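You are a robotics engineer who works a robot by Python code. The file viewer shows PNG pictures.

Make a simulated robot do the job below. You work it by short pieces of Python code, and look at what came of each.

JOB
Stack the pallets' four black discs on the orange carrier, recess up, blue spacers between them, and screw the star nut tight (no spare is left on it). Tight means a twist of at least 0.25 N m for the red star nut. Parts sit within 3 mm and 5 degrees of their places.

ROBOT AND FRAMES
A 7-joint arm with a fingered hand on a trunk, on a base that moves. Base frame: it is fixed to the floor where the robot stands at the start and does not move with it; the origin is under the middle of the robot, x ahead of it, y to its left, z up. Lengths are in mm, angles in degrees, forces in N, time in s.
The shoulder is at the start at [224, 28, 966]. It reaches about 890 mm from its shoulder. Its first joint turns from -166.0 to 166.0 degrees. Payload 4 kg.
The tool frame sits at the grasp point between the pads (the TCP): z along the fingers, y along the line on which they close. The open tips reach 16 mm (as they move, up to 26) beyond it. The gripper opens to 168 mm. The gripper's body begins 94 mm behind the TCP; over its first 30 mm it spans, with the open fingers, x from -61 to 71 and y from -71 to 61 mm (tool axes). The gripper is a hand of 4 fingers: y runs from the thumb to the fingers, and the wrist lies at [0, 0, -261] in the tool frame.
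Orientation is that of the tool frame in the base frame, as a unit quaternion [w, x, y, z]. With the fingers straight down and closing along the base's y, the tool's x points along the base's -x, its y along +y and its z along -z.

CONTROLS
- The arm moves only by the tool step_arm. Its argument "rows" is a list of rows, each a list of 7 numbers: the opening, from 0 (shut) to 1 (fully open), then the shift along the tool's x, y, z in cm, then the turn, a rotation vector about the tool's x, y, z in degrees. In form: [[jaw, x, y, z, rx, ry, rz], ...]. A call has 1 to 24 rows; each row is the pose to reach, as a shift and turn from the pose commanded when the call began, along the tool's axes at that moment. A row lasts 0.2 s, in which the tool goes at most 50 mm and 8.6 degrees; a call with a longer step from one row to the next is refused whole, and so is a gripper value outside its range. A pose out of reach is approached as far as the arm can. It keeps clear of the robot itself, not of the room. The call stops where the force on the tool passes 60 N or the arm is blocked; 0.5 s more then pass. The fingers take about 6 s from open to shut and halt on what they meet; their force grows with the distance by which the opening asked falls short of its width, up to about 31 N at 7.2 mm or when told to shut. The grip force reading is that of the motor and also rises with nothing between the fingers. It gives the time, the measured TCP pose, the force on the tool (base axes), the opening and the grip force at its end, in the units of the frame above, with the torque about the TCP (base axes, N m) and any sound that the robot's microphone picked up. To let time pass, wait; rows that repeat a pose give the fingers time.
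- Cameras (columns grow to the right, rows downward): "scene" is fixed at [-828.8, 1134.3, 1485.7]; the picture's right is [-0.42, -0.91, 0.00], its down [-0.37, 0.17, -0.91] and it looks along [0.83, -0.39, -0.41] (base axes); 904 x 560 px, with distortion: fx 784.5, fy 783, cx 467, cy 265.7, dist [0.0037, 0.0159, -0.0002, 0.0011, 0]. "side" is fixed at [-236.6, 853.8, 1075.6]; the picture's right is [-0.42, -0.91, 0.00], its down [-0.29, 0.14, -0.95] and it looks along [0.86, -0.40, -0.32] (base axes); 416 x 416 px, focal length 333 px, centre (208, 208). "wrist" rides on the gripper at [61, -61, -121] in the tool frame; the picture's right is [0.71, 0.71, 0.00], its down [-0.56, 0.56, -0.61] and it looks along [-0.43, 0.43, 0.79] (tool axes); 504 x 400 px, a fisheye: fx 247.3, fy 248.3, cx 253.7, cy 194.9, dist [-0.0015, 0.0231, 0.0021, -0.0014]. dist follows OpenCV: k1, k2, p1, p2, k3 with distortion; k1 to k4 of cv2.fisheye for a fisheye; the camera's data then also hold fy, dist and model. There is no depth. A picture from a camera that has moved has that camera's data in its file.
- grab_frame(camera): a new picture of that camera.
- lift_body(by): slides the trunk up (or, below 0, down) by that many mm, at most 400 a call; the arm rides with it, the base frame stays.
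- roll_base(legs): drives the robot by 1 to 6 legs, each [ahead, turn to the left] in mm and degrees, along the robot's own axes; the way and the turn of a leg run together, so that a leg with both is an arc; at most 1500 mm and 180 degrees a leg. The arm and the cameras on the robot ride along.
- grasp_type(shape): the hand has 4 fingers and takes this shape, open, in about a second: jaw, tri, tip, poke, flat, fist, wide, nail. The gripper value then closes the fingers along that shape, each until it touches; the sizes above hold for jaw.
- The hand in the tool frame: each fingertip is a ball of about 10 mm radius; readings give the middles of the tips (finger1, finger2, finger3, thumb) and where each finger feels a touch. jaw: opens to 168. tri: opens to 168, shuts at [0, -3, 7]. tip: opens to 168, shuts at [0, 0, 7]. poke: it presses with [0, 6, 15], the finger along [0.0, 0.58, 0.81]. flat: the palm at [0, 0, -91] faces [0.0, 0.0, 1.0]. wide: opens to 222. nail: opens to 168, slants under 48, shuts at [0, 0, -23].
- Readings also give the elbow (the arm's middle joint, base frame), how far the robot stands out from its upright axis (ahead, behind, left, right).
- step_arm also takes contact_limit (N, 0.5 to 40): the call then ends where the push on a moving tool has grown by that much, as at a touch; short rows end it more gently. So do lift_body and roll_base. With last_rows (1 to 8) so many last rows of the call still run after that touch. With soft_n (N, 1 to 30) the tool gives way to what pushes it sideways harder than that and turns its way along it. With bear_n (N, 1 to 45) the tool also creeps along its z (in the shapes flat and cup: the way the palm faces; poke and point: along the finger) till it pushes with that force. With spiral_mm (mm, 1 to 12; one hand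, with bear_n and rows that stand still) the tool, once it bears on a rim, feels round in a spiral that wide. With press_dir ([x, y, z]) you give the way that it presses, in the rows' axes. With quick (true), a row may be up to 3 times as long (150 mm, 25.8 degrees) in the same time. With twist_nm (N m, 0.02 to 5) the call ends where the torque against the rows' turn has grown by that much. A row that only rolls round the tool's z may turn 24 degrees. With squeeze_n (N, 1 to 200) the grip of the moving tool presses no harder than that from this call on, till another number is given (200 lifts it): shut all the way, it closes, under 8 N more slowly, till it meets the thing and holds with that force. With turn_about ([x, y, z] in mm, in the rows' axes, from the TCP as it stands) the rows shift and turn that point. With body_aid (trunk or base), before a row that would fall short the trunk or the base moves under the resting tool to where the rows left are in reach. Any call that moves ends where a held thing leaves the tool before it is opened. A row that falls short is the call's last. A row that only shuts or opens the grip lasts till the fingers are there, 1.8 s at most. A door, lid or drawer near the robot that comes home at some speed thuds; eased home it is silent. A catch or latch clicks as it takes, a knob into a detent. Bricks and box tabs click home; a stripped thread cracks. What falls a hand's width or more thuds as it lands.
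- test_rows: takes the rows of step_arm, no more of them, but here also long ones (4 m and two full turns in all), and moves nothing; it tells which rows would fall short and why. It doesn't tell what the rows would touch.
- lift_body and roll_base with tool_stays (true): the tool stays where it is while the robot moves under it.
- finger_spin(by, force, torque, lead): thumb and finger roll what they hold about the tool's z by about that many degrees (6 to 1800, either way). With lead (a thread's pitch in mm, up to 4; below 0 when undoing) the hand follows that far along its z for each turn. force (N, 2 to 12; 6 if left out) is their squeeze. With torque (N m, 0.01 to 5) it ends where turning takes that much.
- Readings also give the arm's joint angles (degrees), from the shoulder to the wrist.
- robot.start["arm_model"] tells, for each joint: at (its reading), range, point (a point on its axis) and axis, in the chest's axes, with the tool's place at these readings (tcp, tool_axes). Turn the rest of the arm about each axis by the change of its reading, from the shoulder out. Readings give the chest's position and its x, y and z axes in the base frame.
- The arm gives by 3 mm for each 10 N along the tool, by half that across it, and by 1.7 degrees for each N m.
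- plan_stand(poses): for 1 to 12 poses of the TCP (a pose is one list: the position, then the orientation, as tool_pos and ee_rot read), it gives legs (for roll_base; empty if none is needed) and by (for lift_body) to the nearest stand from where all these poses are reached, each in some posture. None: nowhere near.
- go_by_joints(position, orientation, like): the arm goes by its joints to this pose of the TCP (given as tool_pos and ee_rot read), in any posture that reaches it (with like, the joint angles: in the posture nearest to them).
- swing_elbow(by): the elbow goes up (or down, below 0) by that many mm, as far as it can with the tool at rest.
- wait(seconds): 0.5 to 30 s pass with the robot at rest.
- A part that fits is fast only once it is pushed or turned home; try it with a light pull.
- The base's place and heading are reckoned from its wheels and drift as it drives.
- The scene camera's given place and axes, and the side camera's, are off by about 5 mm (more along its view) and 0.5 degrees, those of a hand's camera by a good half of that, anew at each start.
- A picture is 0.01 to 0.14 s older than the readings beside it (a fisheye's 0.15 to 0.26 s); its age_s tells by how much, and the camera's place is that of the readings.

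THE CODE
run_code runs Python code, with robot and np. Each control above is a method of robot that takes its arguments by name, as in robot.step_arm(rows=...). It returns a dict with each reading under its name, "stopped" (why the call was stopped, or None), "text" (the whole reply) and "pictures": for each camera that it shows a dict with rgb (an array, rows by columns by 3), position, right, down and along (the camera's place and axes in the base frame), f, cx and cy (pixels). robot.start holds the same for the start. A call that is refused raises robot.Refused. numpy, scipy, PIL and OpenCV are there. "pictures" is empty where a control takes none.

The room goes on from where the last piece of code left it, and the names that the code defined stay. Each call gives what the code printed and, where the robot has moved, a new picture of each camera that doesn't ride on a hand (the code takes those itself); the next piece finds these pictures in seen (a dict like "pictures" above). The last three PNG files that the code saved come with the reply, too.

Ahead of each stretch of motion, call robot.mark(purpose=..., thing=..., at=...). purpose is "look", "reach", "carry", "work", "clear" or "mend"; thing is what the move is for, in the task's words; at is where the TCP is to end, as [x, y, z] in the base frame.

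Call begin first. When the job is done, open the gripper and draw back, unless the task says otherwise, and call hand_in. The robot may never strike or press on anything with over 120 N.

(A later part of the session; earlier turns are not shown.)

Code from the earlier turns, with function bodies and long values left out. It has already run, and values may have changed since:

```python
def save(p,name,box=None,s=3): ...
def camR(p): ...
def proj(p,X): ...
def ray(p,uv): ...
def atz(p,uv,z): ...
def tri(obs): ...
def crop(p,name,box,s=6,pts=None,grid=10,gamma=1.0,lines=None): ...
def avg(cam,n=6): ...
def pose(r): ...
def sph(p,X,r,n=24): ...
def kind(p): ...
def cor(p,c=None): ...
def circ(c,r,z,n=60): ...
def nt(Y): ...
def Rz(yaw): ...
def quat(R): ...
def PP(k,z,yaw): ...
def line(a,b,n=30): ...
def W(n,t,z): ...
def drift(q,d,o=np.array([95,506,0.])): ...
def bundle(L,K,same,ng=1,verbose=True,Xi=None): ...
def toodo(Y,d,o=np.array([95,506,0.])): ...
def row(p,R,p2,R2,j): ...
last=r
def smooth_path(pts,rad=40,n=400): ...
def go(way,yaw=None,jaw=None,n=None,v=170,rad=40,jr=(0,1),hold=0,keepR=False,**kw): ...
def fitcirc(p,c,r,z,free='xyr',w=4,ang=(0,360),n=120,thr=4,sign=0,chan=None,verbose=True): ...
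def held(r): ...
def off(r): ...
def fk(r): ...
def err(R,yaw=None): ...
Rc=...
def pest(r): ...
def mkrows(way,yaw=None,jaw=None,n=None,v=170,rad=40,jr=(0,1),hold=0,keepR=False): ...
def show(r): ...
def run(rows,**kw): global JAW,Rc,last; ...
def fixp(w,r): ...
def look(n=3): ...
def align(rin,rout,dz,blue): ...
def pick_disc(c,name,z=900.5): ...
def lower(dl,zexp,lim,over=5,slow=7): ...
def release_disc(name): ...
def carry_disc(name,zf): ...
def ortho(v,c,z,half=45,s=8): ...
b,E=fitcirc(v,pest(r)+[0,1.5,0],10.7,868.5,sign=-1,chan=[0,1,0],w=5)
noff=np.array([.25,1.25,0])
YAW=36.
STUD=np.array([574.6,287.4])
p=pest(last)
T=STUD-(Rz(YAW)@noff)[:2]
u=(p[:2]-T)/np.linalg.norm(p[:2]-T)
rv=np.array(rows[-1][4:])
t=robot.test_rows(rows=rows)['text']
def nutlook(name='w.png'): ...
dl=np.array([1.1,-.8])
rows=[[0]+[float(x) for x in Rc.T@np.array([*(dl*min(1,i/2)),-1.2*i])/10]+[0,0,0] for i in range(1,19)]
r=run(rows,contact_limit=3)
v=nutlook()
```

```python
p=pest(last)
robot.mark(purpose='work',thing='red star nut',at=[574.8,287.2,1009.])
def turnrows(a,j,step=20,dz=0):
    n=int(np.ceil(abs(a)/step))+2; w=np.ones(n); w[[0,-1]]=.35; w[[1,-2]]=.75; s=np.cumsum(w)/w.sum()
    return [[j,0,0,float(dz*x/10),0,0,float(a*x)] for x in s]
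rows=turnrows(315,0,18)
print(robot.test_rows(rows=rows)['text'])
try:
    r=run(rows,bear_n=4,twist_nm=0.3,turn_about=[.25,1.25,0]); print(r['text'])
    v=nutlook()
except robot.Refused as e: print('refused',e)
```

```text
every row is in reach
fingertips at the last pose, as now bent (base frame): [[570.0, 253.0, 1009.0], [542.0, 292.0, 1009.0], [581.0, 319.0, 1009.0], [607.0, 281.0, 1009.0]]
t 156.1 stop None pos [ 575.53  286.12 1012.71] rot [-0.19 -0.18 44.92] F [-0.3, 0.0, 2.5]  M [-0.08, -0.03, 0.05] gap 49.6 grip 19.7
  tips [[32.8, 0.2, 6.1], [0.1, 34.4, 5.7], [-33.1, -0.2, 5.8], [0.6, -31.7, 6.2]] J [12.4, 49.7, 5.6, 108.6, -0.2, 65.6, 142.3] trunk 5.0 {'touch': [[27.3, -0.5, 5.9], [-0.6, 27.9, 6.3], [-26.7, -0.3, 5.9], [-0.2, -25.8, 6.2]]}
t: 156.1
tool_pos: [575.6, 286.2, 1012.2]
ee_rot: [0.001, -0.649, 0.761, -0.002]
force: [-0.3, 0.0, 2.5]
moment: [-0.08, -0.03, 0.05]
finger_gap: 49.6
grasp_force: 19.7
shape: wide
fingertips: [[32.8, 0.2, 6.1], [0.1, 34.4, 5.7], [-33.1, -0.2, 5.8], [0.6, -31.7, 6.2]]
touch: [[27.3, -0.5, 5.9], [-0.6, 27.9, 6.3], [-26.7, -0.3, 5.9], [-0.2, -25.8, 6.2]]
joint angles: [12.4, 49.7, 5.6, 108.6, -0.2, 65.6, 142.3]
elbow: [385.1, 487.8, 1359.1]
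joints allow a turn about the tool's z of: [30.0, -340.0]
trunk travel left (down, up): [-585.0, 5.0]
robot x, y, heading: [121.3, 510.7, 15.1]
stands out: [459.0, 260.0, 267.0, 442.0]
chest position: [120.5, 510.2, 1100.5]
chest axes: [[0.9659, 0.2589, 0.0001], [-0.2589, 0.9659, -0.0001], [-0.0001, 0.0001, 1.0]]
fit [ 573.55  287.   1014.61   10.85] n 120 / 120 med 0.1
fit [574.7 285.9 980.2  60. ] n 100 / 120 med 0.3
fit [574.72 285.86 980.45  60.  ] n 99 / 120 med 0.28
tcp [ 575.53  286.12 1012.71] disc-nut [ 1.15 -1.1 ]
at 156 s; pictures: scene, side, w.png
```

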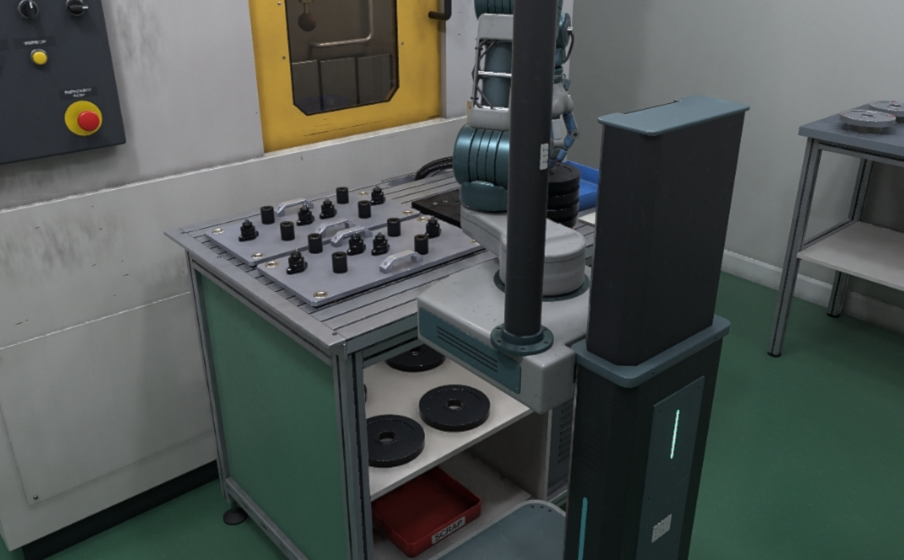

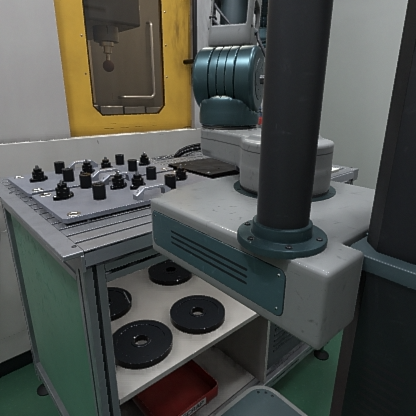

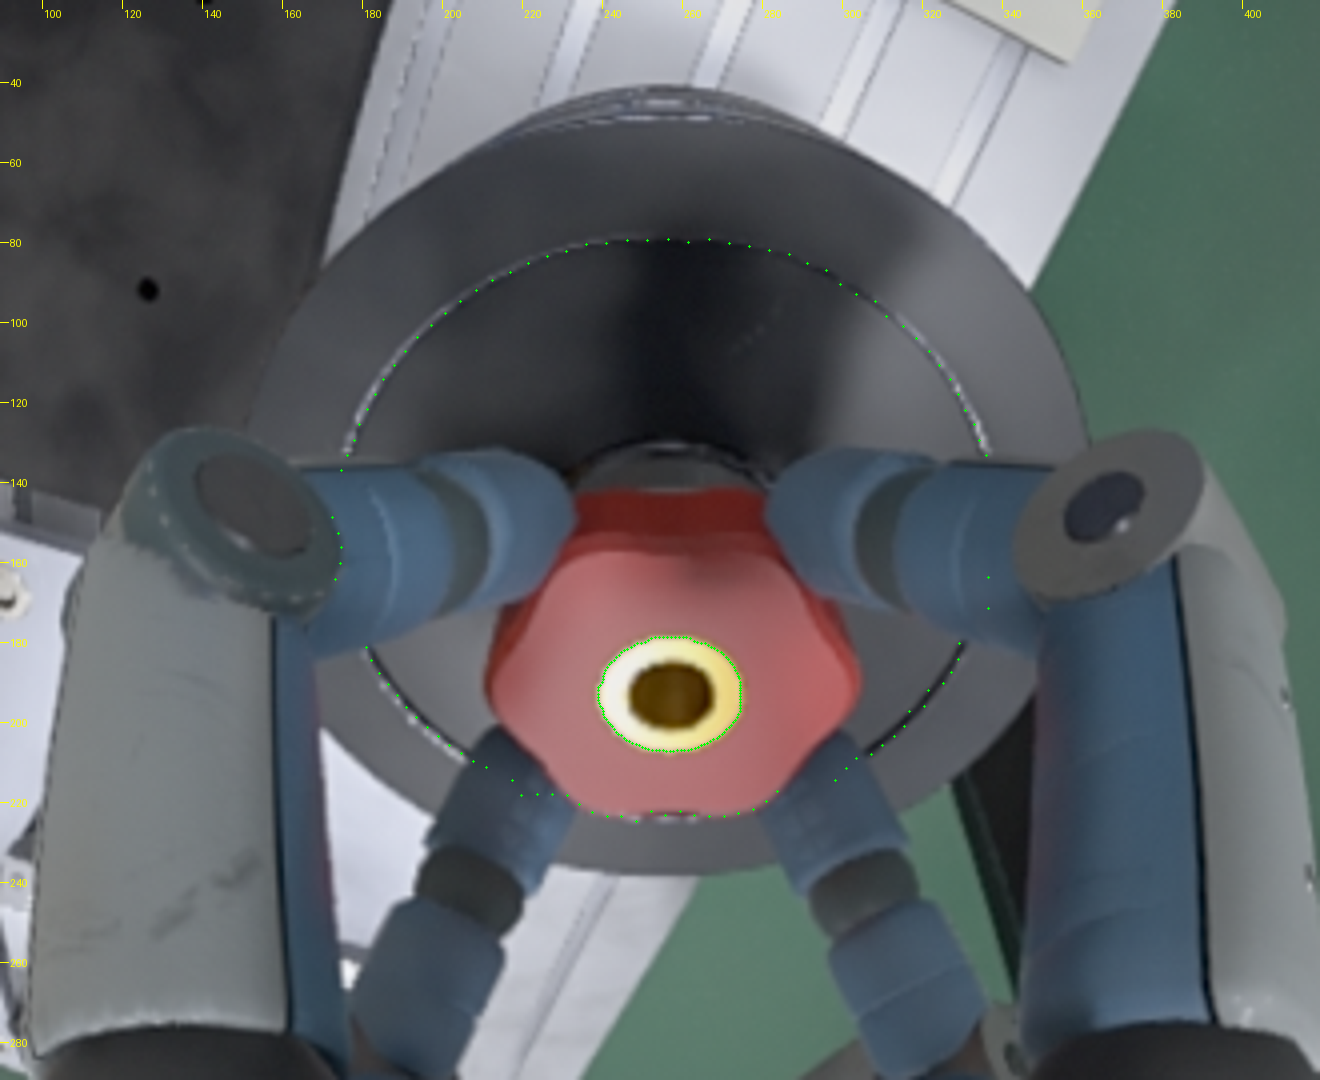

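```python
def rewind(a):
    j=70/222
    rows=[[j,0,0,-.05,0,0,0]]+[[j,0,0,-.05,0,0,x[6]] for x in turnrows(-a,j,22)]
    rows.append([0]+rows[-1][1:])
    o=off(last)
    return run(rows,turn_about=[float(o[0]),float(o[1]),0])
def stroke(a,step,tw):
    o=off(last)
    return run(turnrows(a,0,step),bear_n=3,twist_nm=tw,turn_about=[float(o[0]),float(o[1]),0])
robot.mark(purpose='work',thing='red star nut',at=[574.8,287.2,1009.])
r=rewind(300)
if held(r) and r['grasp_force']>15:
    r=stroke(300,17,.16)
v=nutlook()
```

```text
t 162.3 stop None pos [ 574.34  285.57 1012.4 ] rot [  0.     0.36 -15.02] F [-0.5, -0.1, 0.3]  M [0.07, 0.04, 0.02] gap 50.3 grip 19.5
  tips [[31.8, -0.2, 5.8], [0.1, 34.4, 5.7], [-35.0, 0.3, 6.3], [0.6, -31.7, 6.2]] J [50.9, -7.3, -2.3, 118.0, 0.1, 64.6, -139.7] trunk 5.0 {'touch': [[25.9, 0.1, 5.4], [-0.4, 28.5, 5.9], [-28.7, 0.0, 6.0], [0.7, -25.9, 6.3]]}
t 166.8 stop None pos [ 576.21  285.32 1009.83] rot [ 0.04  0.26 44.92] F [-1.6, 0.6, 3.4]  M [-0.03, 0.1, 0.03] gap 51.5 grip 20.3
  tips [[31.8, -0.2, 5.8], [0.1, 34.4, 5.7], [-35.0, 0.3, 6.3], [0.6, -31.7, 6.2]] J [11.6, 50.3, 6.8, 107.8, 0.7, 65.6, 141.6] trunk 5.0 {'touch': [[26.3, 0.4, 6.3], [-0.3, 28.0, 5.1], [-28.6, 0.5, 5.9], [-0.2, -26.6, 6.1]]}
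fit [ 572.94  288.86 1011.73   10.96] n 120 / 120 med 0.1
fit [574.82 286.73 980.2   60.  ] n 95 / 120 med 0.22
fit [574.88 286.66 980.58  60.  ] n 95 / 120 med 0.18
tcp [ 576.21  285.32 1009.83] disc-nut [ 1.88 -2.13]
at 167 s; pictures: scene, side, w.png
```

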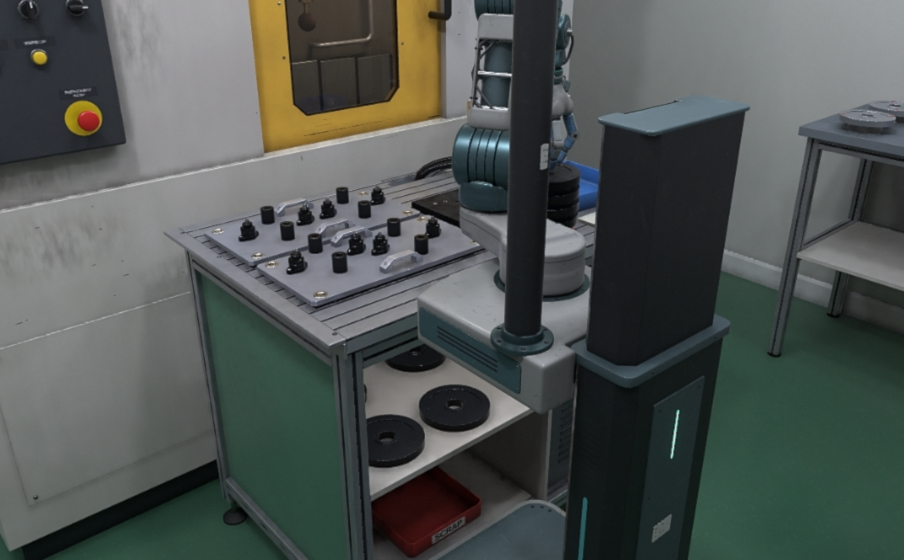

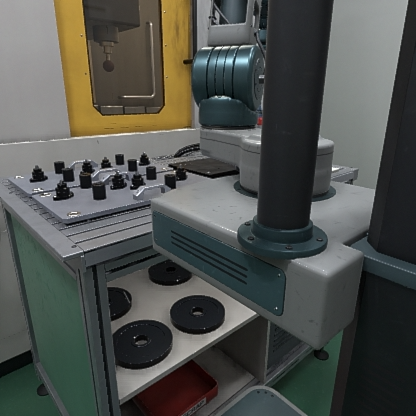

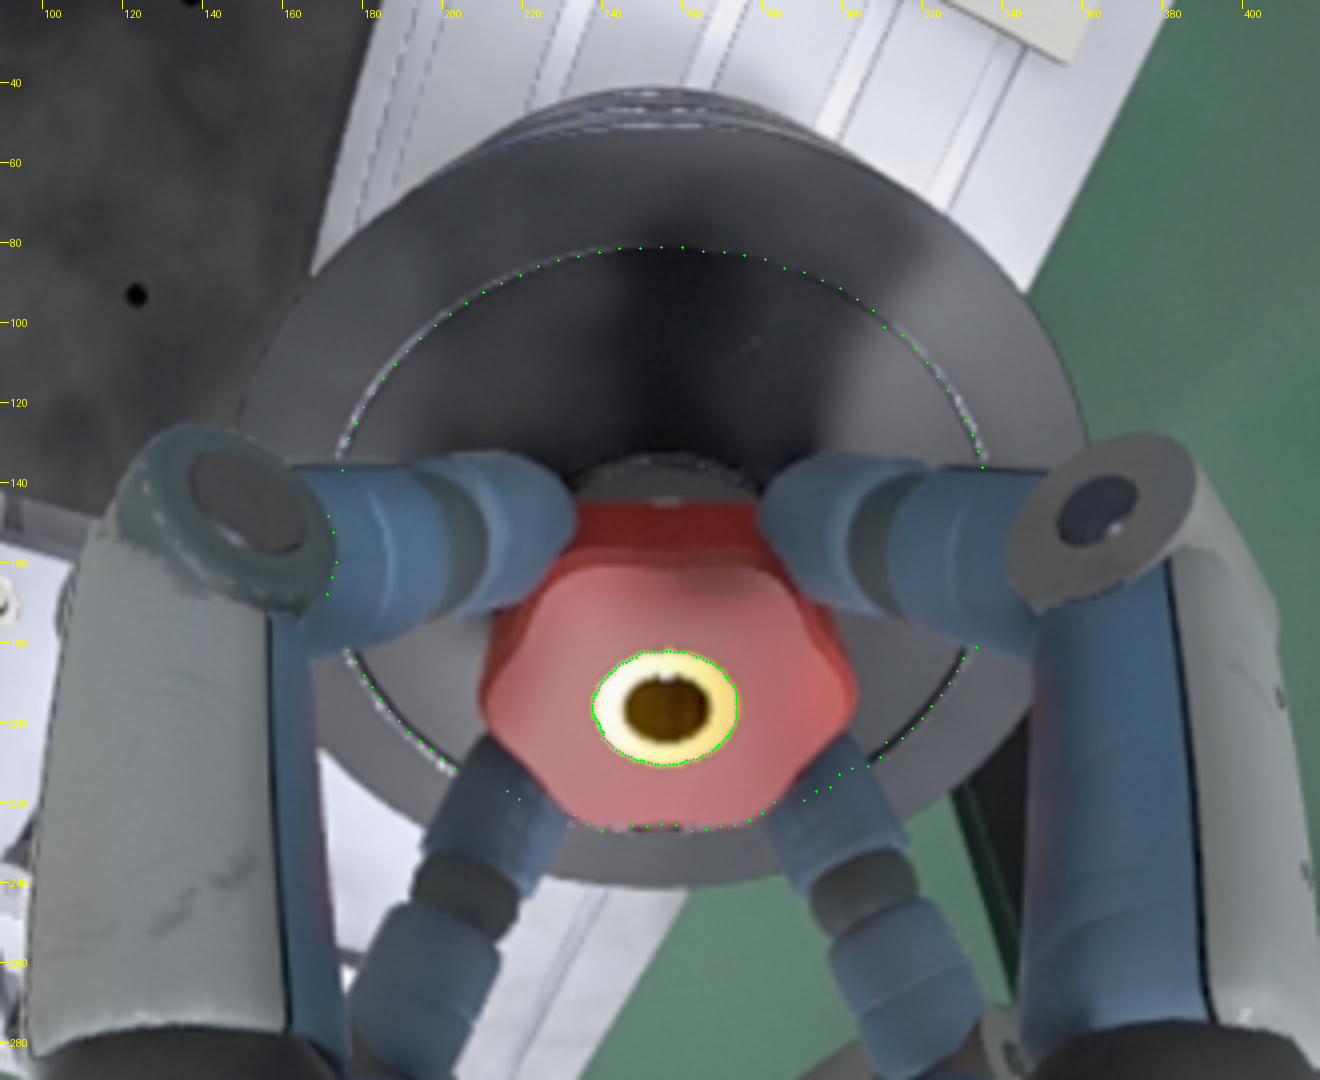

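```python
def rewind(a,up=.13):
    j=70/222
    rows=[[j,0,0,-up,0,0,0]]+[[j,0,0,-up,0,0,x[6]] for x in turnrows(-a,j,22)]
    rows.append([0]+rows[-1][1:])
    o=off(last)
    return run(rows,turn_about=[float(o[0]),float(o[1]),0])
robot.mark(purpose='work',thing='red star nut',at=[574.8,287.2,1008.])
r=rewind(300)
if held(r) and r['grasp_force']>15:
    r=stroke(300,14,.16)
v=nutlook()
```

```text
t 172.1 stop None pos [ 575.79  285.04 1009.34] rot [  0.04   0.25 -14.91] F [0.9, 0.4, 0.7]  M [0.13, 0.0, 0.06] gap 49.3 grip 20.0
  tips [[33.0, -0.6, 6.3], [0.2, 35.5, 6.6], [-33.7, 0.0, 6.9], [0.6, -31.7, 6.2]] J [49.9, -5.9, -2.0, 118.2, 0.2, 64.0, -140.4] trunk 5.0 {'touch': [[26.9, 0.3, 6.1], [0.1, 28.4, 5.6], [-27.1, 0.2, 6.5], [0.2, -26.2, 6.0]]}
t 177.4 stop None pos [ 576.21  286.52 1007.35] rot [ 0.08  0.15 44.76] F [0.8, -1.1, 3.3]  M [0.02, 0.04, 0.04] gap 50.1 grip 19.9
  tips [[33.0, -0.6, 6.3], [0.2, 35.5, 6.6], [-33.7, 0.0, 6.9], [0.6, -31.7, 6.2]] J [11.1, 51.0, 7.1, 108.0, 0.2, 65.1, 142.0] trunk 5.0 {'touch': [[27.1, 0.2, 6.4], [-0.2, 27.7, 5.4], [-27.1, 0.5, 7.0], [0.2, -26.3, 5.5]]}
fit [ 571.61  289.08 1009.25   11.09] n 120 / 120 med 0.1
fit [573.97 286.15 980.2   60.  ] n 94 / 120 med 0.4
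fit [574.07 286.1  980.87  60.  ] n 90 / 120 med 0.2
tcp [ 576.21  286.52 1007.35] disc-nut [ 2.36 -2.94]
at 177 s; pictures: scene, side, w.png
```

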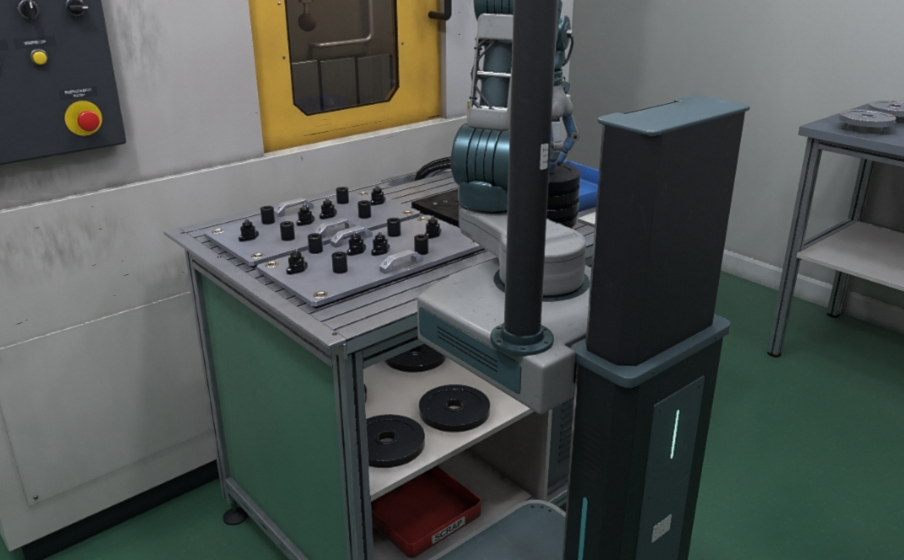

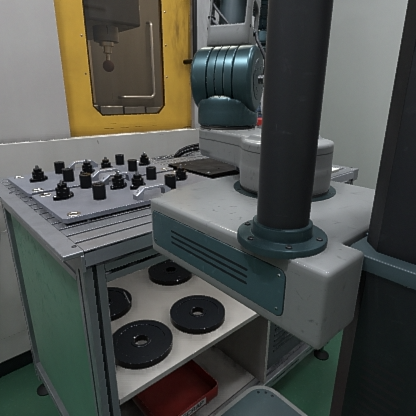

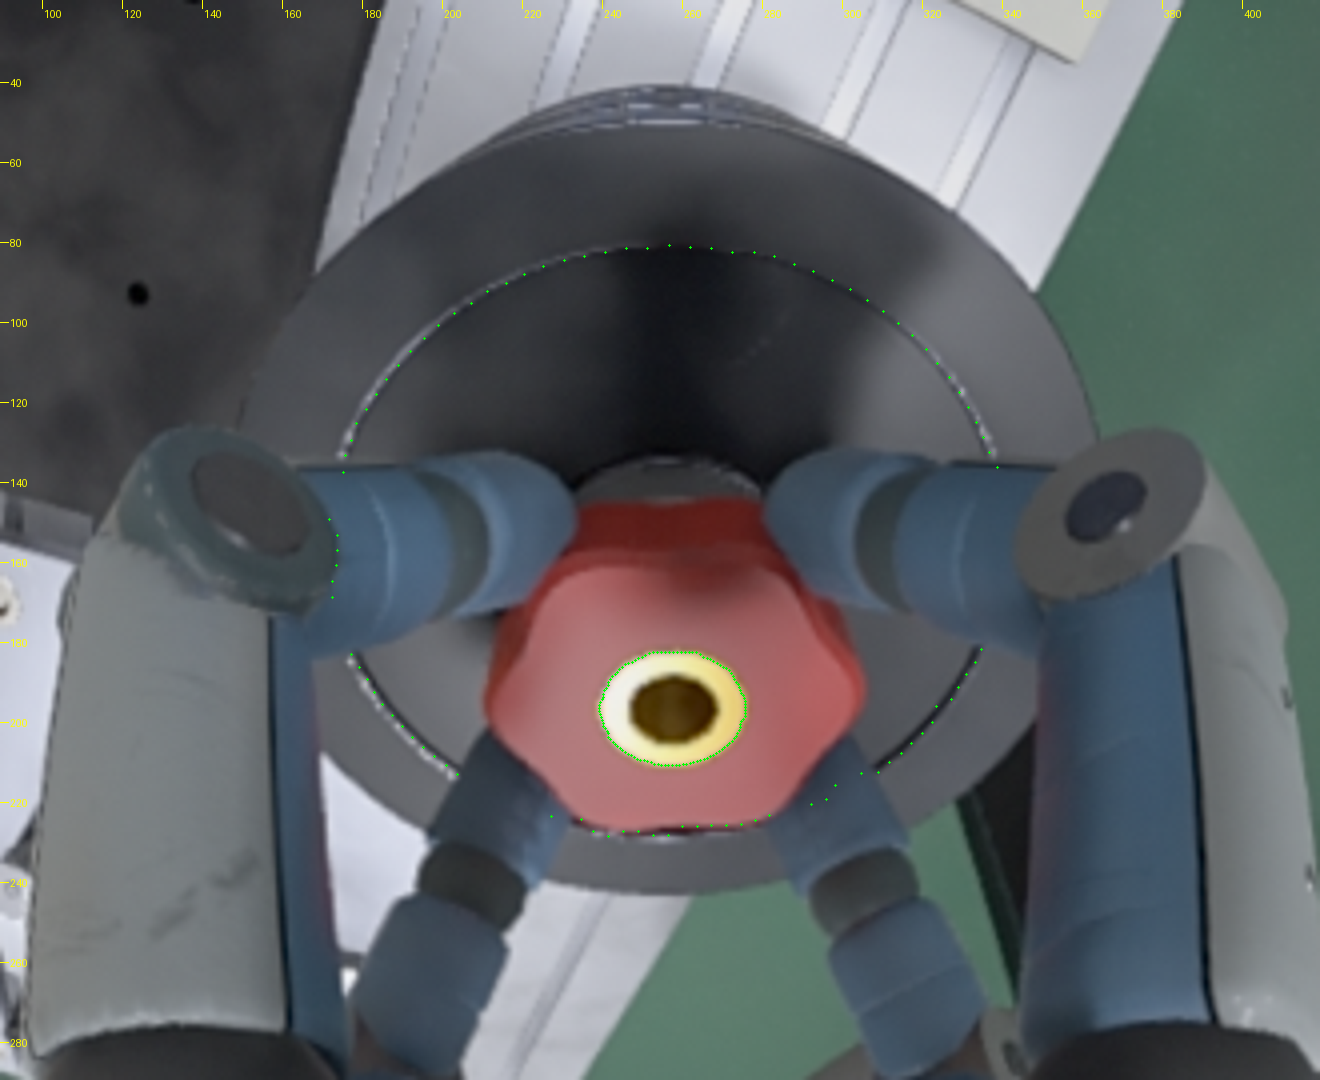

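```python
robot.mark(purpose='work',thing='red star nut',at=[574.8,287.2,1007.])
r=rewind(300,.22)
if held(r) and r['grasp_force']>15:
    r=stroke(300,14,.16); print(r['text'])
v=nutlook()
```

```text
t 183.0 stop None pos [ 573.94  284.83 1008.18] rot [  0.18  -0.18 -15.02] F [-0.5, 0.5, 0.0]  M [0.06, -0.01, 0.02] gap 50.9 grip 20.3
  tips [[31.9, 0.4, 6.1], [0.2, 35.5, 6.6], [-35.4, 0.2, 7.5], [0.3, -32.0, 4.6]] J [49.5, -4.6, -2.4, 119.0, -0.3, 63.3, -140.6] trunk 5.0 {'touch': [[26.4, -0.3, 6.0], [0.1, 28.8, 6.1], [-29.0, 0.2, 6.1], [0.4, -25.7, 4.7]]}
t 188.3 stop None pos [ 576.31  285.03 1005.74] rot [ 0.08  0.15 44.92] F [0.7, -0.6, 3.0]  M [0.02, -0.05, 0.05] gap 51.5 grip 20.5
  tips [[31.9, 0.4, 6.1], [0.2, 35.5, 6.6], [-34.7, -0.1, 6.5], [0.3, -32.0, 4.6]] J [11.0, 51.5, 7.4, 107.9, 0.0, 64.8, 141.7] trunk 5.0 {'touch': [[26.3, 0.6, 6.6], [-0.4, 28.6, 5.6], [-29.2, -0.4, 6.4], [0.5, -26.1, 4.4]]}
t: 188.3
tool_pos: [576.2, 285.7, 1005.6]
ee_rot: [-0.001, -0.649, 0.761, 0.001]
force: [0.7, -0.6, 3.0]
moment: [0.02, -0.05, 0.05]
finger_gap: 51.5
grasp_force: 20.5
shape: wide
fingertips: [[31.9, 0.4, 6.1], [0.2, 35.5, 6.6], [-34.7, -0.1, 6.5], [0.3, -32.0, 4.6]]
touch: [[26.3, 0.6, 6.6], [-0.4, 28.6, 5.6], [-29.2, -0.4, 6.4], [0.5, -26.1, 4.4]]
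joint angles: [11.0, 51.5, 7.4, 107.9, 0.0, 64.8, 141.7]
elbow: [390.4, 487.9, 1358.9]
joints allow a turn about the tool's z of: [30.0, -340.0]
trunk travel left (down, up): [-585.0, 5.0]
robot x, y, heading: [121.3, 510.7, 15.1]
stands out: [459.0, 260.0, 267.0, 444.0]
chest position: [120.5, 510.2, 1100.5]
chest axes: [[0.9659, 0.2591, 0.0001], [-0.2591, 0.9659, 0.0], [-0.0001, 0.0, 1.0]]
fit [ 571.77  288.81 1007.64   11.11] n 120 / 120 med 0.15
fit [574.19 285.71 980.2   60.  ] n 93 / 120 med 0.38
fit [574.29 285.62 981.02  60.  ] n 91 / 120 med 0.19
tcp [ 576.31  285.03 1005.74] disc-nut [ 2.42 -3.1 ]
at 188 s; pictures: scene, side, w.png
```

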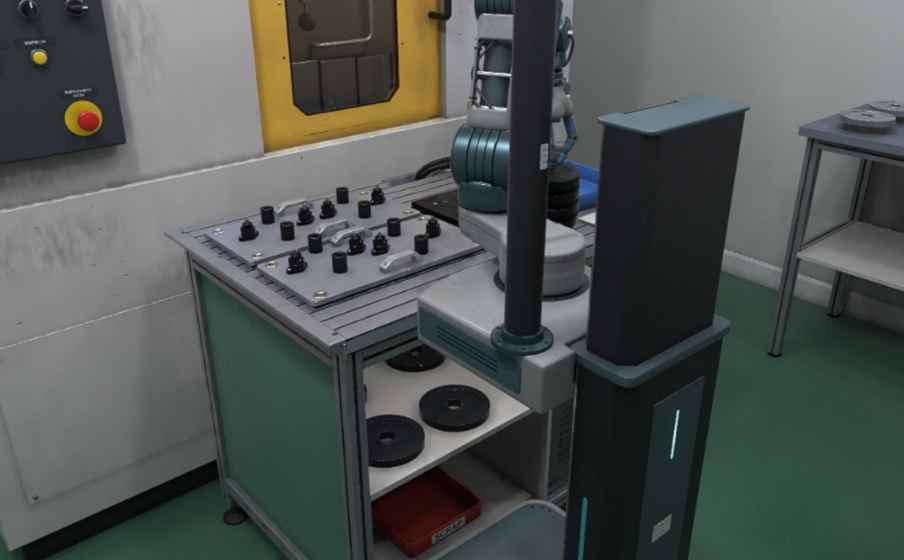

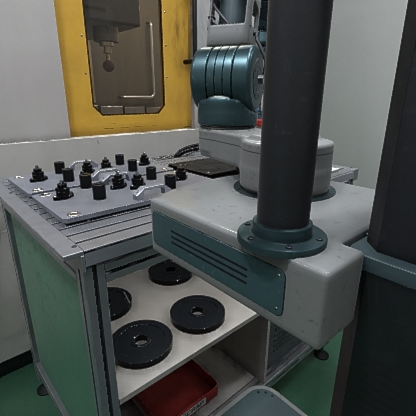

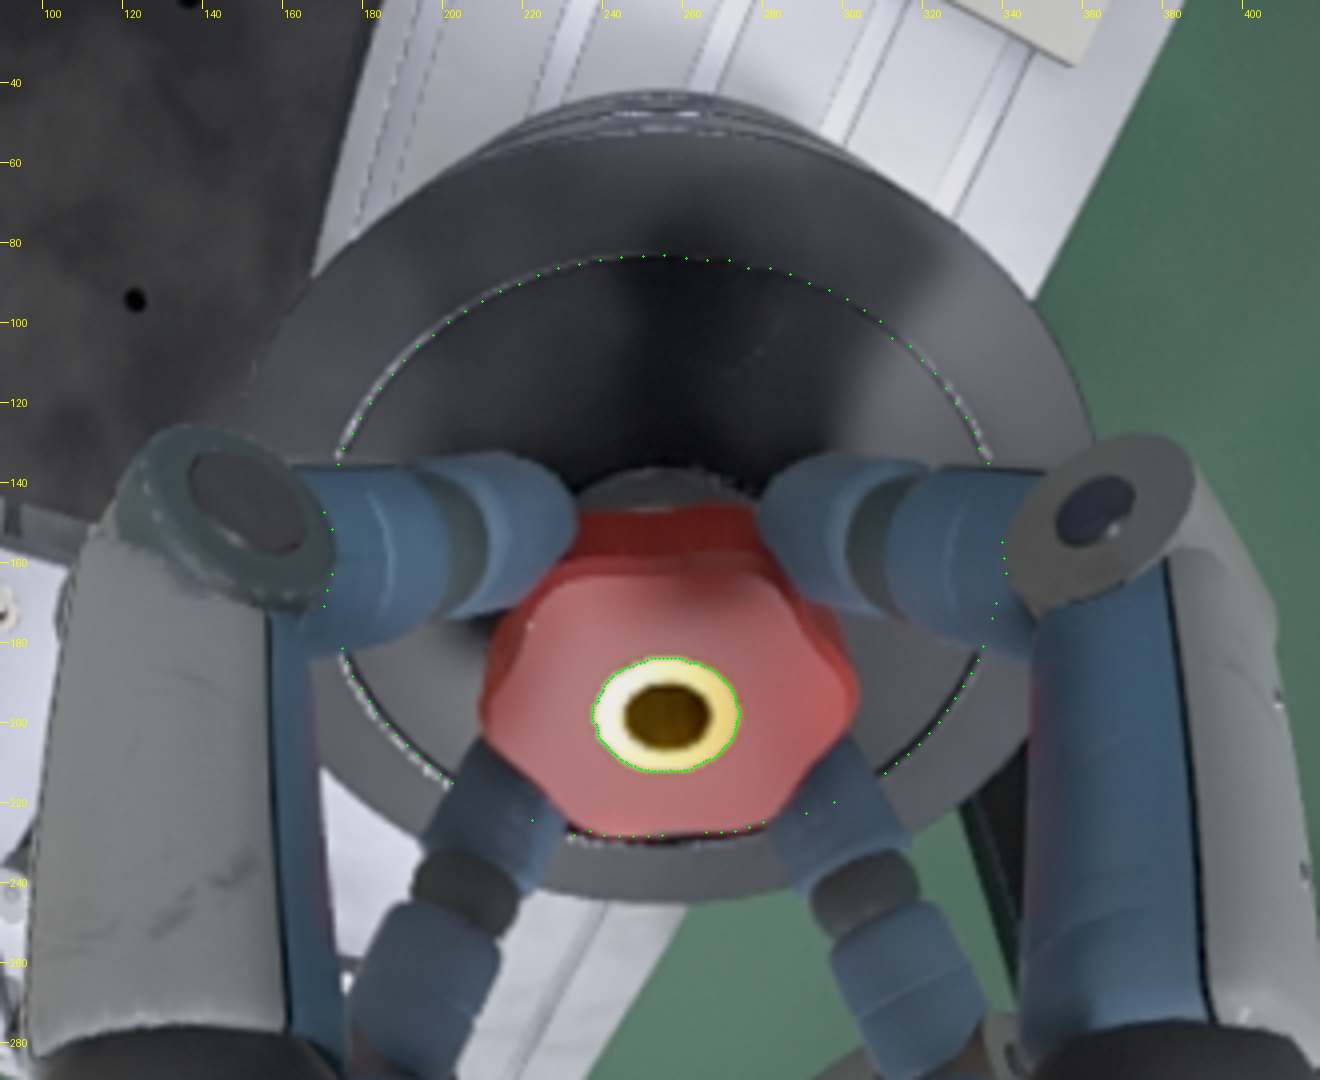

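```python
robot.mark(purpose='work',thing='red star nut',at=[574.8,287.2,1006.])
r=rewind(300,.3)
if held(r) and r['grasp_force']>15:
    r=stroke(190,8.7,.16)
    if r['stopped'] is None and r['moment'][2]<.13: r=stroke(110,7,.16)
    print(r['text'])
v=nutlook()
```

```text
t 193.6 stop None pos [ 574.31  284.   1008.57] rot [ -0.07   0.22 -14.8 ] F [1.5, -0.5, 0.1]  M [0.12, -0.03, 0.06] gap 49.4 grip 19.8
  tips [[31.9, 0.4, 6.1], [-0.4, 35.7, 6.0], [-34.7, -0.1, 6.5], [-0.1, -30.9, 6.3]] J [49.0, -4.1, -2.0, 118.4, 0.1, 63.8, -141.1] trunk 5.0 {'touch': [[25.9, -0.3, 5.7], [-0.3, 28.9, 6.3], [-28.5, 0.5, 5.9], [0.1, -25.8, 5.9]]}
t 198.9 stop None pos [ 575.36  288.91 1007.37] rot [ -0.15  -0.05 154.67] F [0.3, -3.1, 3.3]  M [-0.1, 0.05, 0.06] gap 49.9 grip 19.9
  tips [[31.9, 0.4, 6.1], [-0.4, 35.7, 6.0], [-34.7, -0.1, 6.5], [-0.1, -30.9, 6.3]] J [22.0, 35.8, 1.8, 114.4, 0.3, 63.7, 36.2] trunk 5.0 {'touch': [[26.3, 1.1, 6.7], [0.2, 29.3, 6.5], [-27.2, 0.1, 5.7], [0.0, -25.7, 6.5]]}
  (orientation re-read)
t 202.3 stop stopped in row 15: the torque grew by the amount asked; the commanded pose is now the measured one pos [ 577.4   286.73 1007.24] rot [ 0.23  0.08 71.15] F [1.1, -0.1, 1.4]  M [-0.06, -0.01, -0.27] gap 50.2 grip 20.4
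  tips [[31.9, 0.4, 6.1], [-0.4, 35.7, 6.0], [-34.7, -0.1, 6.5], [-0.1, -30.9, 6.3]] J [13.1, 48.3, 6.3, 109.1, 0.1, 64.8, 116.3] trunk 5.0 {'touch': [[25.3, 0.6, 5.4], [0.2, 29.2, 5.8], [-28.1, -0.1, 5.9], [-0.5, -25.3, 6.1]], 'stopped in row 15': 'the torque grew by the amount asked; the commanded pose is now the measured one'}
t: 202.3
tool_pos: [577.3, 286.9, 1007.8]
ee_rot: [0.0, 0.805, -0.594, -0.002]
force: [1.1, -0.1, 1.4]
moment: [-0.06, -0.01, -0.27]
finger_gap: 50.2
grasp_force: 20.4
shape: wide
fingertips: [[31.9, 0.4, 6.1], [-0.4, 35.7, 6.0], [-34.7, -0.1, 6.5], [-0.1, -30.9, 6.3]]
touch: [[25.3, 0.6, 5.4], [0.2, 29.2, 5.8], [-28.1, -0.1, 5.9], [-0.5, -25.3, 6.1]]
joint angles: [13.1, 48.3, 6.3, 109.1, 0.1, 64.8, 116.3]
elbow: [387.4, 483.1, 1359.0]
joints allow a turn about the tool's z of: [60.0, -310.0]
trunk travel left (down, up): [-585.0, 5.0]
robot x, y, heading: [121.3, 510.7, 15.1]
stands out: [470.0, 260.0, 267.0, 417.0]
chest position: [120.6, 510.1, 1100.4]
chest axes: [[0.9659, 0.259, 0.0], [-0.259, 0.9659, 0.0], [0.0, 0.0, 1.0]]
stopped in row 15: the torque grew by the amount asked; the commanded pose is now the measured one
fit [ 573.15  286.89 1009.14   10.78] n 120 / 120 med 0.11
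fit [574.78 286.04 980.2   60.  ] n 90 / 120 med 0.34
fit [575.16 286.14 980.75  60.  ] n 87 / 120 med 0.29
tcp [ 577.4   286.73 1007.24] disc-nut [ 1.63 -0.86]
at 202 s; pictures: scene, side, w.png
```

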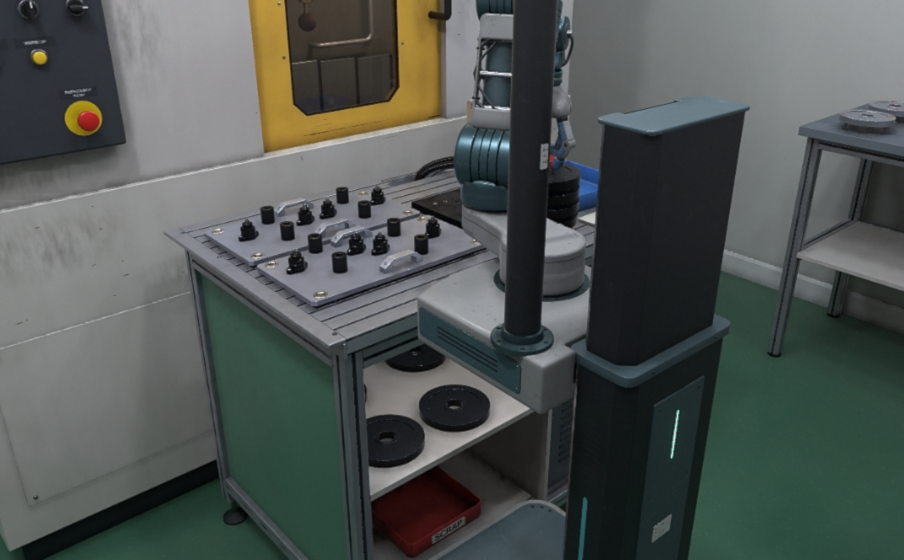

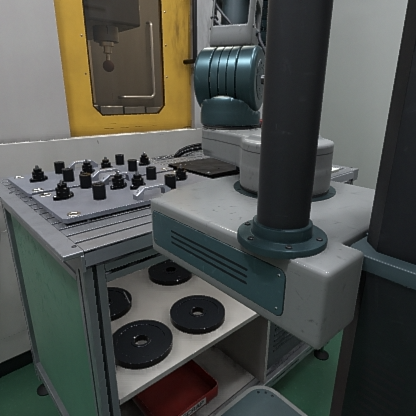

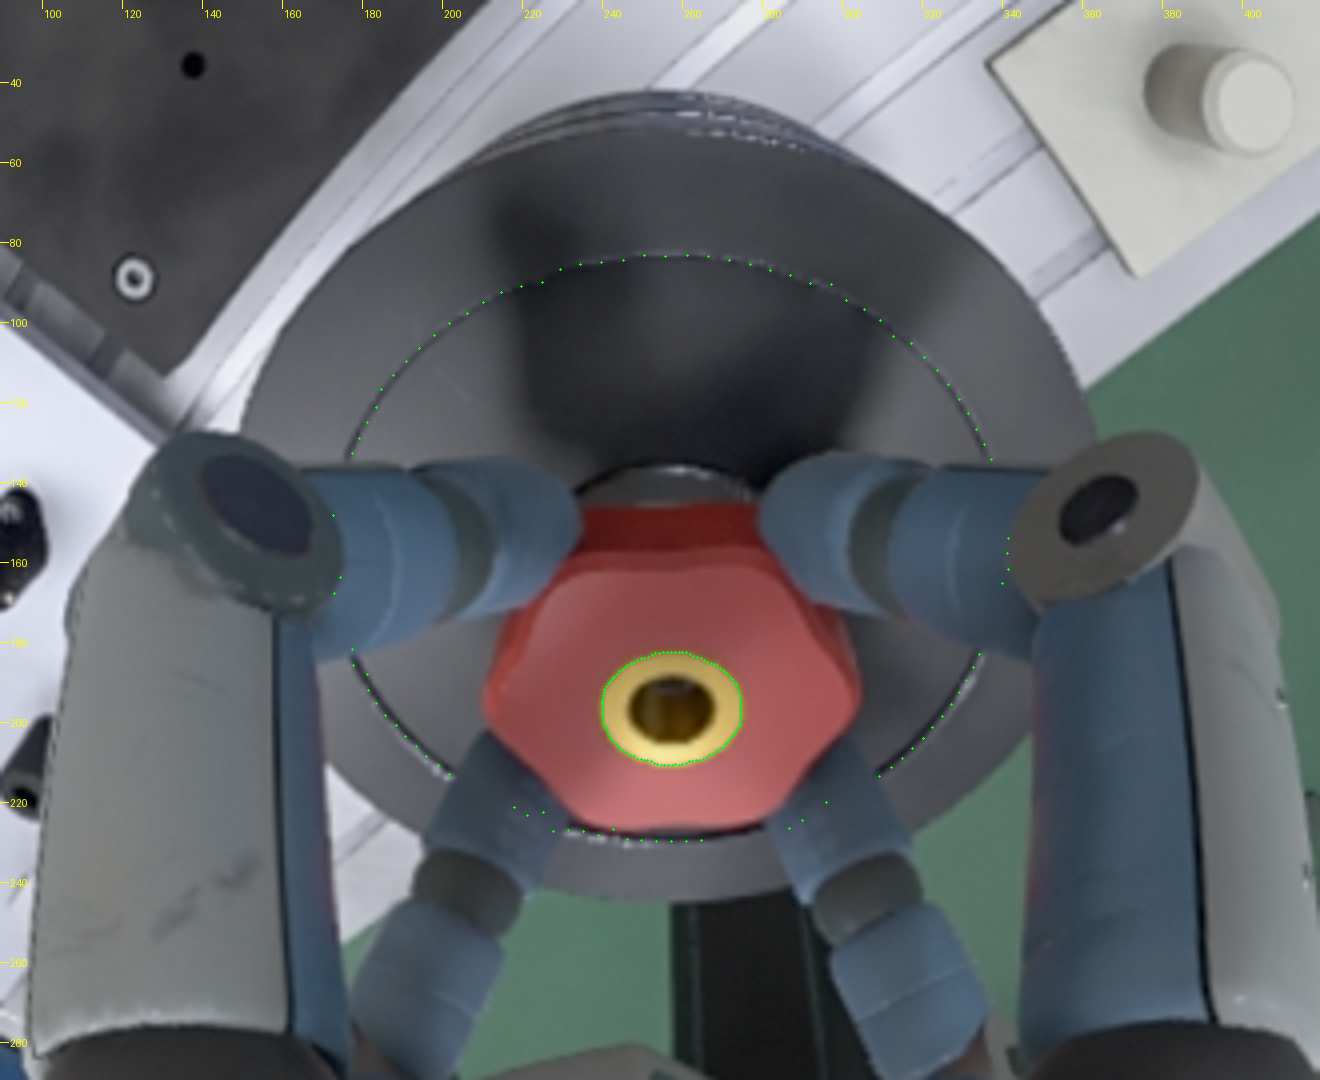

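```python
robot.mark(purpose='work',thing='red star nut',at=[577.,287.,1007.])
tot=0; a=4
for k in range(7):
    o=off(last)
    r=run([[0,0,0,0,0,0,a*s] for s in (.3,.7,1)],turn_about=[float(o[0]),float(o[1]),0]); tot+=a
    m=r['moment'][2]; print(tot,m)
    if r['stopped'] or m>.45: break
    a=5 if m<.25 else 3
v=nutlook()
```

```text
t 203.4 stop None pos [ 577.38  286.45 1007.13] rot [ 0.27 -0.04 67.81] F [-0.5, 0.1, 0.0]  M [0.02, 0.01, 0.38] gap 49.9 grip 19.4
  tips [[31.9, 0.4, 6.1], [-0.4, 35.7, 6.0], [-34.7, -0.1, 6.5], [-0.1, -30.9, 6.3]] J [12.8, 48.8, 6.5, 108.9, 0.0, 64.8, 119.5] trunk 5.0 {'touch': [[25.6, 1.0, 5.8], [-1.0, 29.5, 5.9], [-28.6, -1.4, 5.9], [0.5, -24.7, 6.9]]}
4 0.38
t 204.5 stop None pos [ 577.54  286.12 1007.31] rot [ 0.15 -0.08 64.96] F [-1.3, -0.2, -0.8]  M [0.0, -0.01, 0.43] gap 49.9 grip 19.8
  tips [[31.9, 0.4, 6.1], [-0.4, 35.7, 6.0], [-34.7, -0.1, 6.5], [-0.1, -30.9, 6.3]] J [12.6, 49.2, 6.6, 108.7, -0.2, 64.8, 122.3] trunk 5.0 {'touch': [[26.3, 0.4, 5.6], [-0.5, 28.6, 5.7], [-28.5, -1.1, 5.4], [1.1, -25.0, 6.4]]}
7 0.43
t 205.6 stop None pos [ 577.41  286.13 1007.25] rot [ 0.27 -0.04 62.11] F [-1.0, -0.6, 1.0]  M [-0.03, 0.0, 0.5] gap 50.2 grip 20.0
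  tips [[31.9, 0.4, 6.1], [-0.4, 35.7, 6.0], [-34.7, -0.1, 6.5], [-0.1, -30.9, 6.3]] J [12.3, 49.6, 6.7, 108.6, -0.2, 64.8, 125.2] trunk 5.0 {'touch': [[25.9, 1.0, 5.6], [-1.3, 28.1, 6.4], [-28.4, -1.4, 5.5], [0.6, -25.2, 5.8]]}
10 0.5
fit [ 572.85  287.14 1009.15   10.82] n 120 / 120 med 0.1
fit [574.7  285.82 980.2   60.  ] n 92 / 120 med 0.58
fit [574.94 285.84 981.28  60.  ] n 89 / 120 med 0.3
tcp [ 577.41  286.13 1007.25] disc-nut [ 1.84 -1.33]
at 206 s; pictures: scene, side, w.png
```

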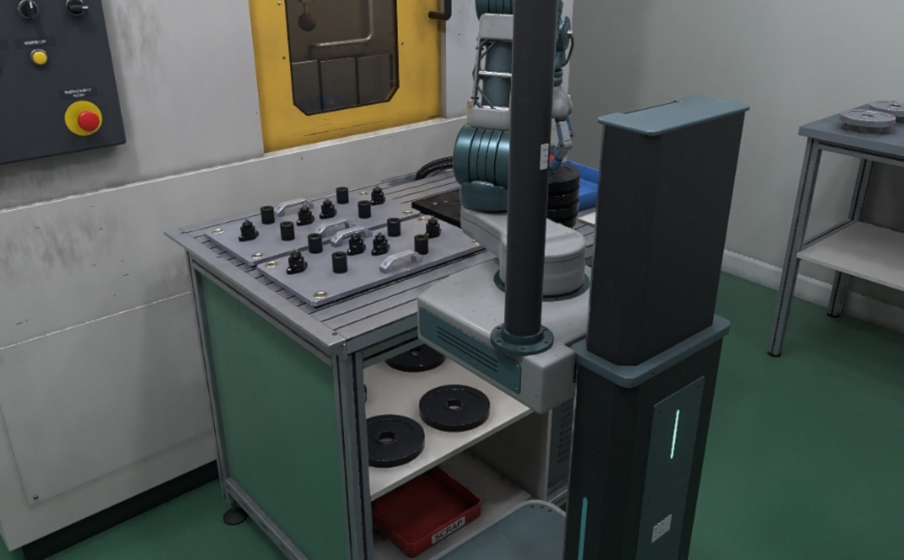

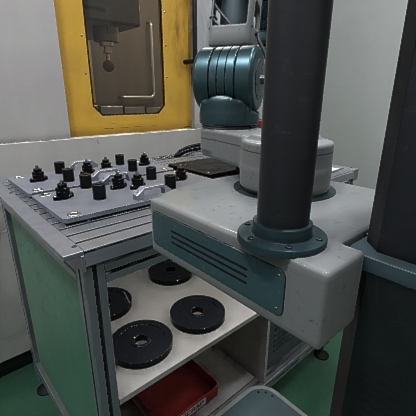

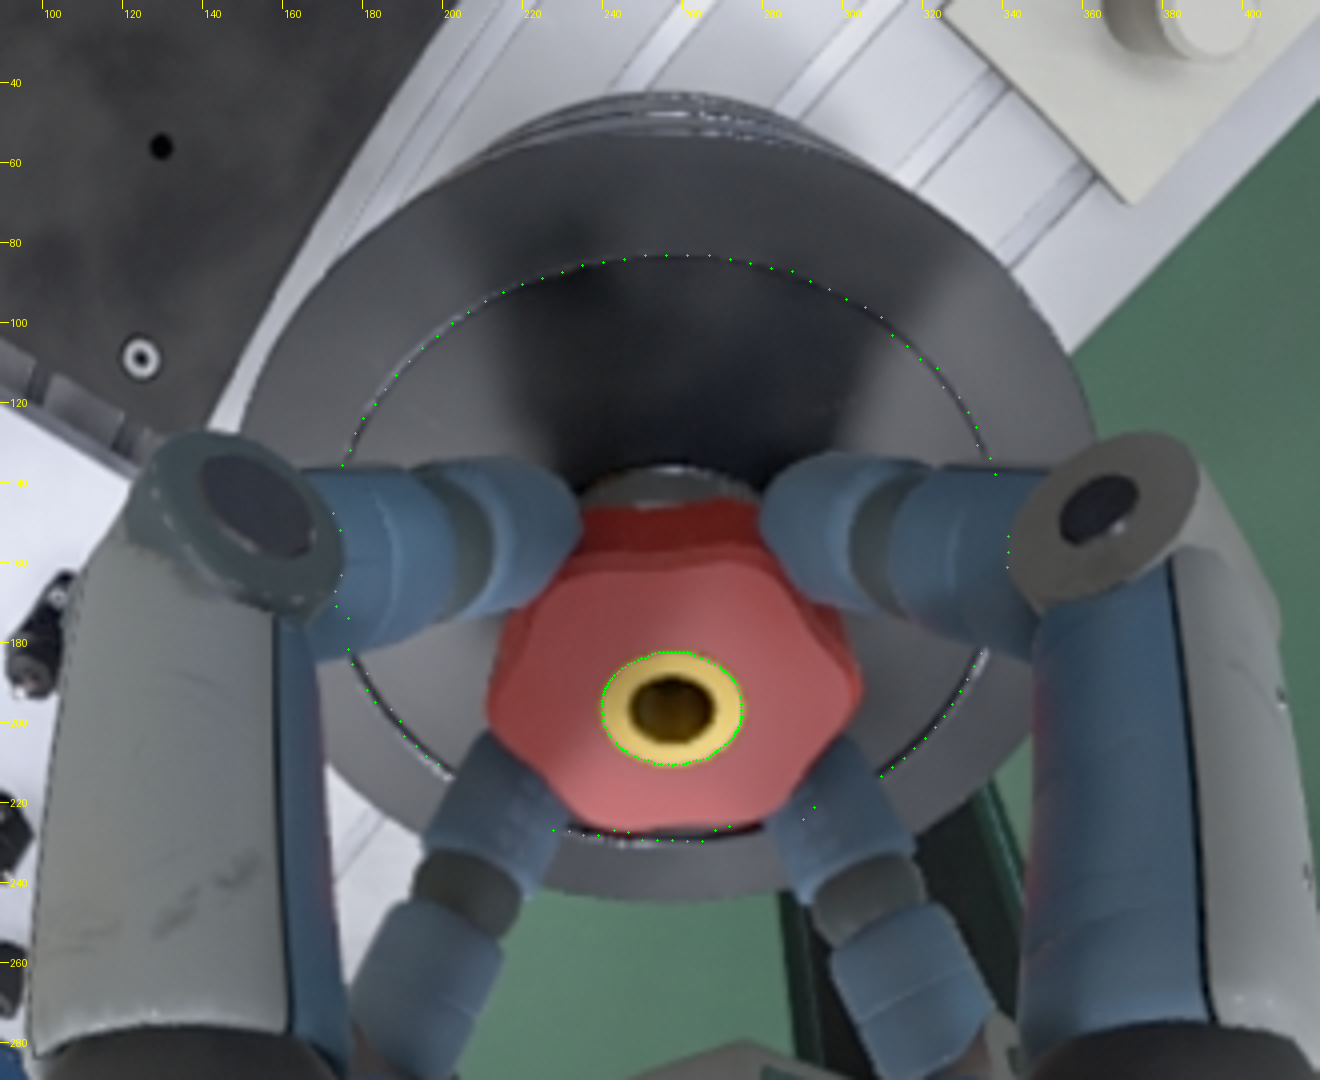

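```python
p=pest(last); E_=[665.,215.,1110.]
robot.mark(purpose='clear',thing='red star nut',at=E_)
r=run([[72/222,0,0,0,0,0,0]])
rows=mkrows([[*p[:2],1090],E_],jaw=110/222,keepR=True,rad=45,v=130)
t=robot.test_rows(rows=rows)['text']; print(t)
if 'touch' not in r and t.startswith('every'): r=run(rows)
print(r['text'])
v=look(); crop(v,'w.png',(0,0,504,400),3,gamma=.7,grid=0)
d,E=fitcirc(v,[574.6,286.5],60,980.5,thr=2,free='xyz',w=3)
sc2=avg('scene',2); crop(sc2,'a.png',(380,100,660,290),5,gamma=.7,grid=0)
```

```text
t 206.6 stop None pos [ 577.18  285.99 1006.91] rot [ 0.27 -0.04 61.29] F [0.1, 0.0, -0.4] [-0.43, -0.27, 0.35] M [0.02, 0.0, 0.0] gap 73.6 grip 0.0
  tips [[44.8, 0.0, 6.2], [0.1, 46.0, 6.0], [-46.4, -0.2, 7.5], [0.1, -45.2, 6.0]] J [12.3, 49.7, 6.8, 108.6, -0.2, 64.8, 126.0] trunk 5.0 {}
every row is in reach
fingertips at the last pose, as now bent (base frame): [[671.0, 171.0, 1104.0], [619.0, 210.0, 1104.0], [659.0, 261.0, 1103.0], [710.0, 221.0, 1104.0]]
t 208.8 stop None pos [ 663.77  214.76 1108.73] rot [ 0.38 -0.   61.29] F [0.1, -1.0, 0.4]  M [0.02, 0.02, 0.01] gap 107.3 grip 0.1
  tips [[64.8, -0.1, 5.5], [0.3, 64.7, 6.1], [-64.3, -0.1, 7.0], [0.5, -64.1, 6.0]] J [22.2, 34.7, 26.6, 60.6, 2.0, 93.1, 128.8] trunk 5.0 {}
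t: 208.8
tool_pos: [663.5, 214.8, 1108.8]
ee_rot: [-0.001, 0.751, -0.661, -0.003]
force: [0.1, -1.0, 0.4]
moment: [0.02, 0.02, 0.01]
finger_gap: 107.3
grasp_force: 0.1
shape: wide
fingertips: [[64.8, -0.1, 5.5], [0.3, 64.7, 6.1], [-64.3, -0.1, 7.0], [0.5, -64.1, 6.0]]
joint angles: [22.2, 34.7, 26.6, 60.6, 2.0, 93.1, 128.8]
elbow: [454.6, 406.6, 1318.7]
joints allow a turn about the tool's z of: [40.0, -330.0]
trunk travel left (down, up): [-585.0, 5.0]
robot x, y, heading: [121.3, 510.7, 15.1]
stands out: [543.0, 260.0, 267.0, 522.0]
chest position: [120.7, 509.9, 1100.1]
chest axes: [[0.9659, 0.259, -0.0001], [-0.259, 0.9659, 0.0002], [0.0001, -0.0002, 1.0]]
fit [578.99 284.05 983.01  60.  ] n 109 / 120 med 0.36
scene std 0.4000635403497682
at 209 s; pictures: scene, side, w.png, a.png
```

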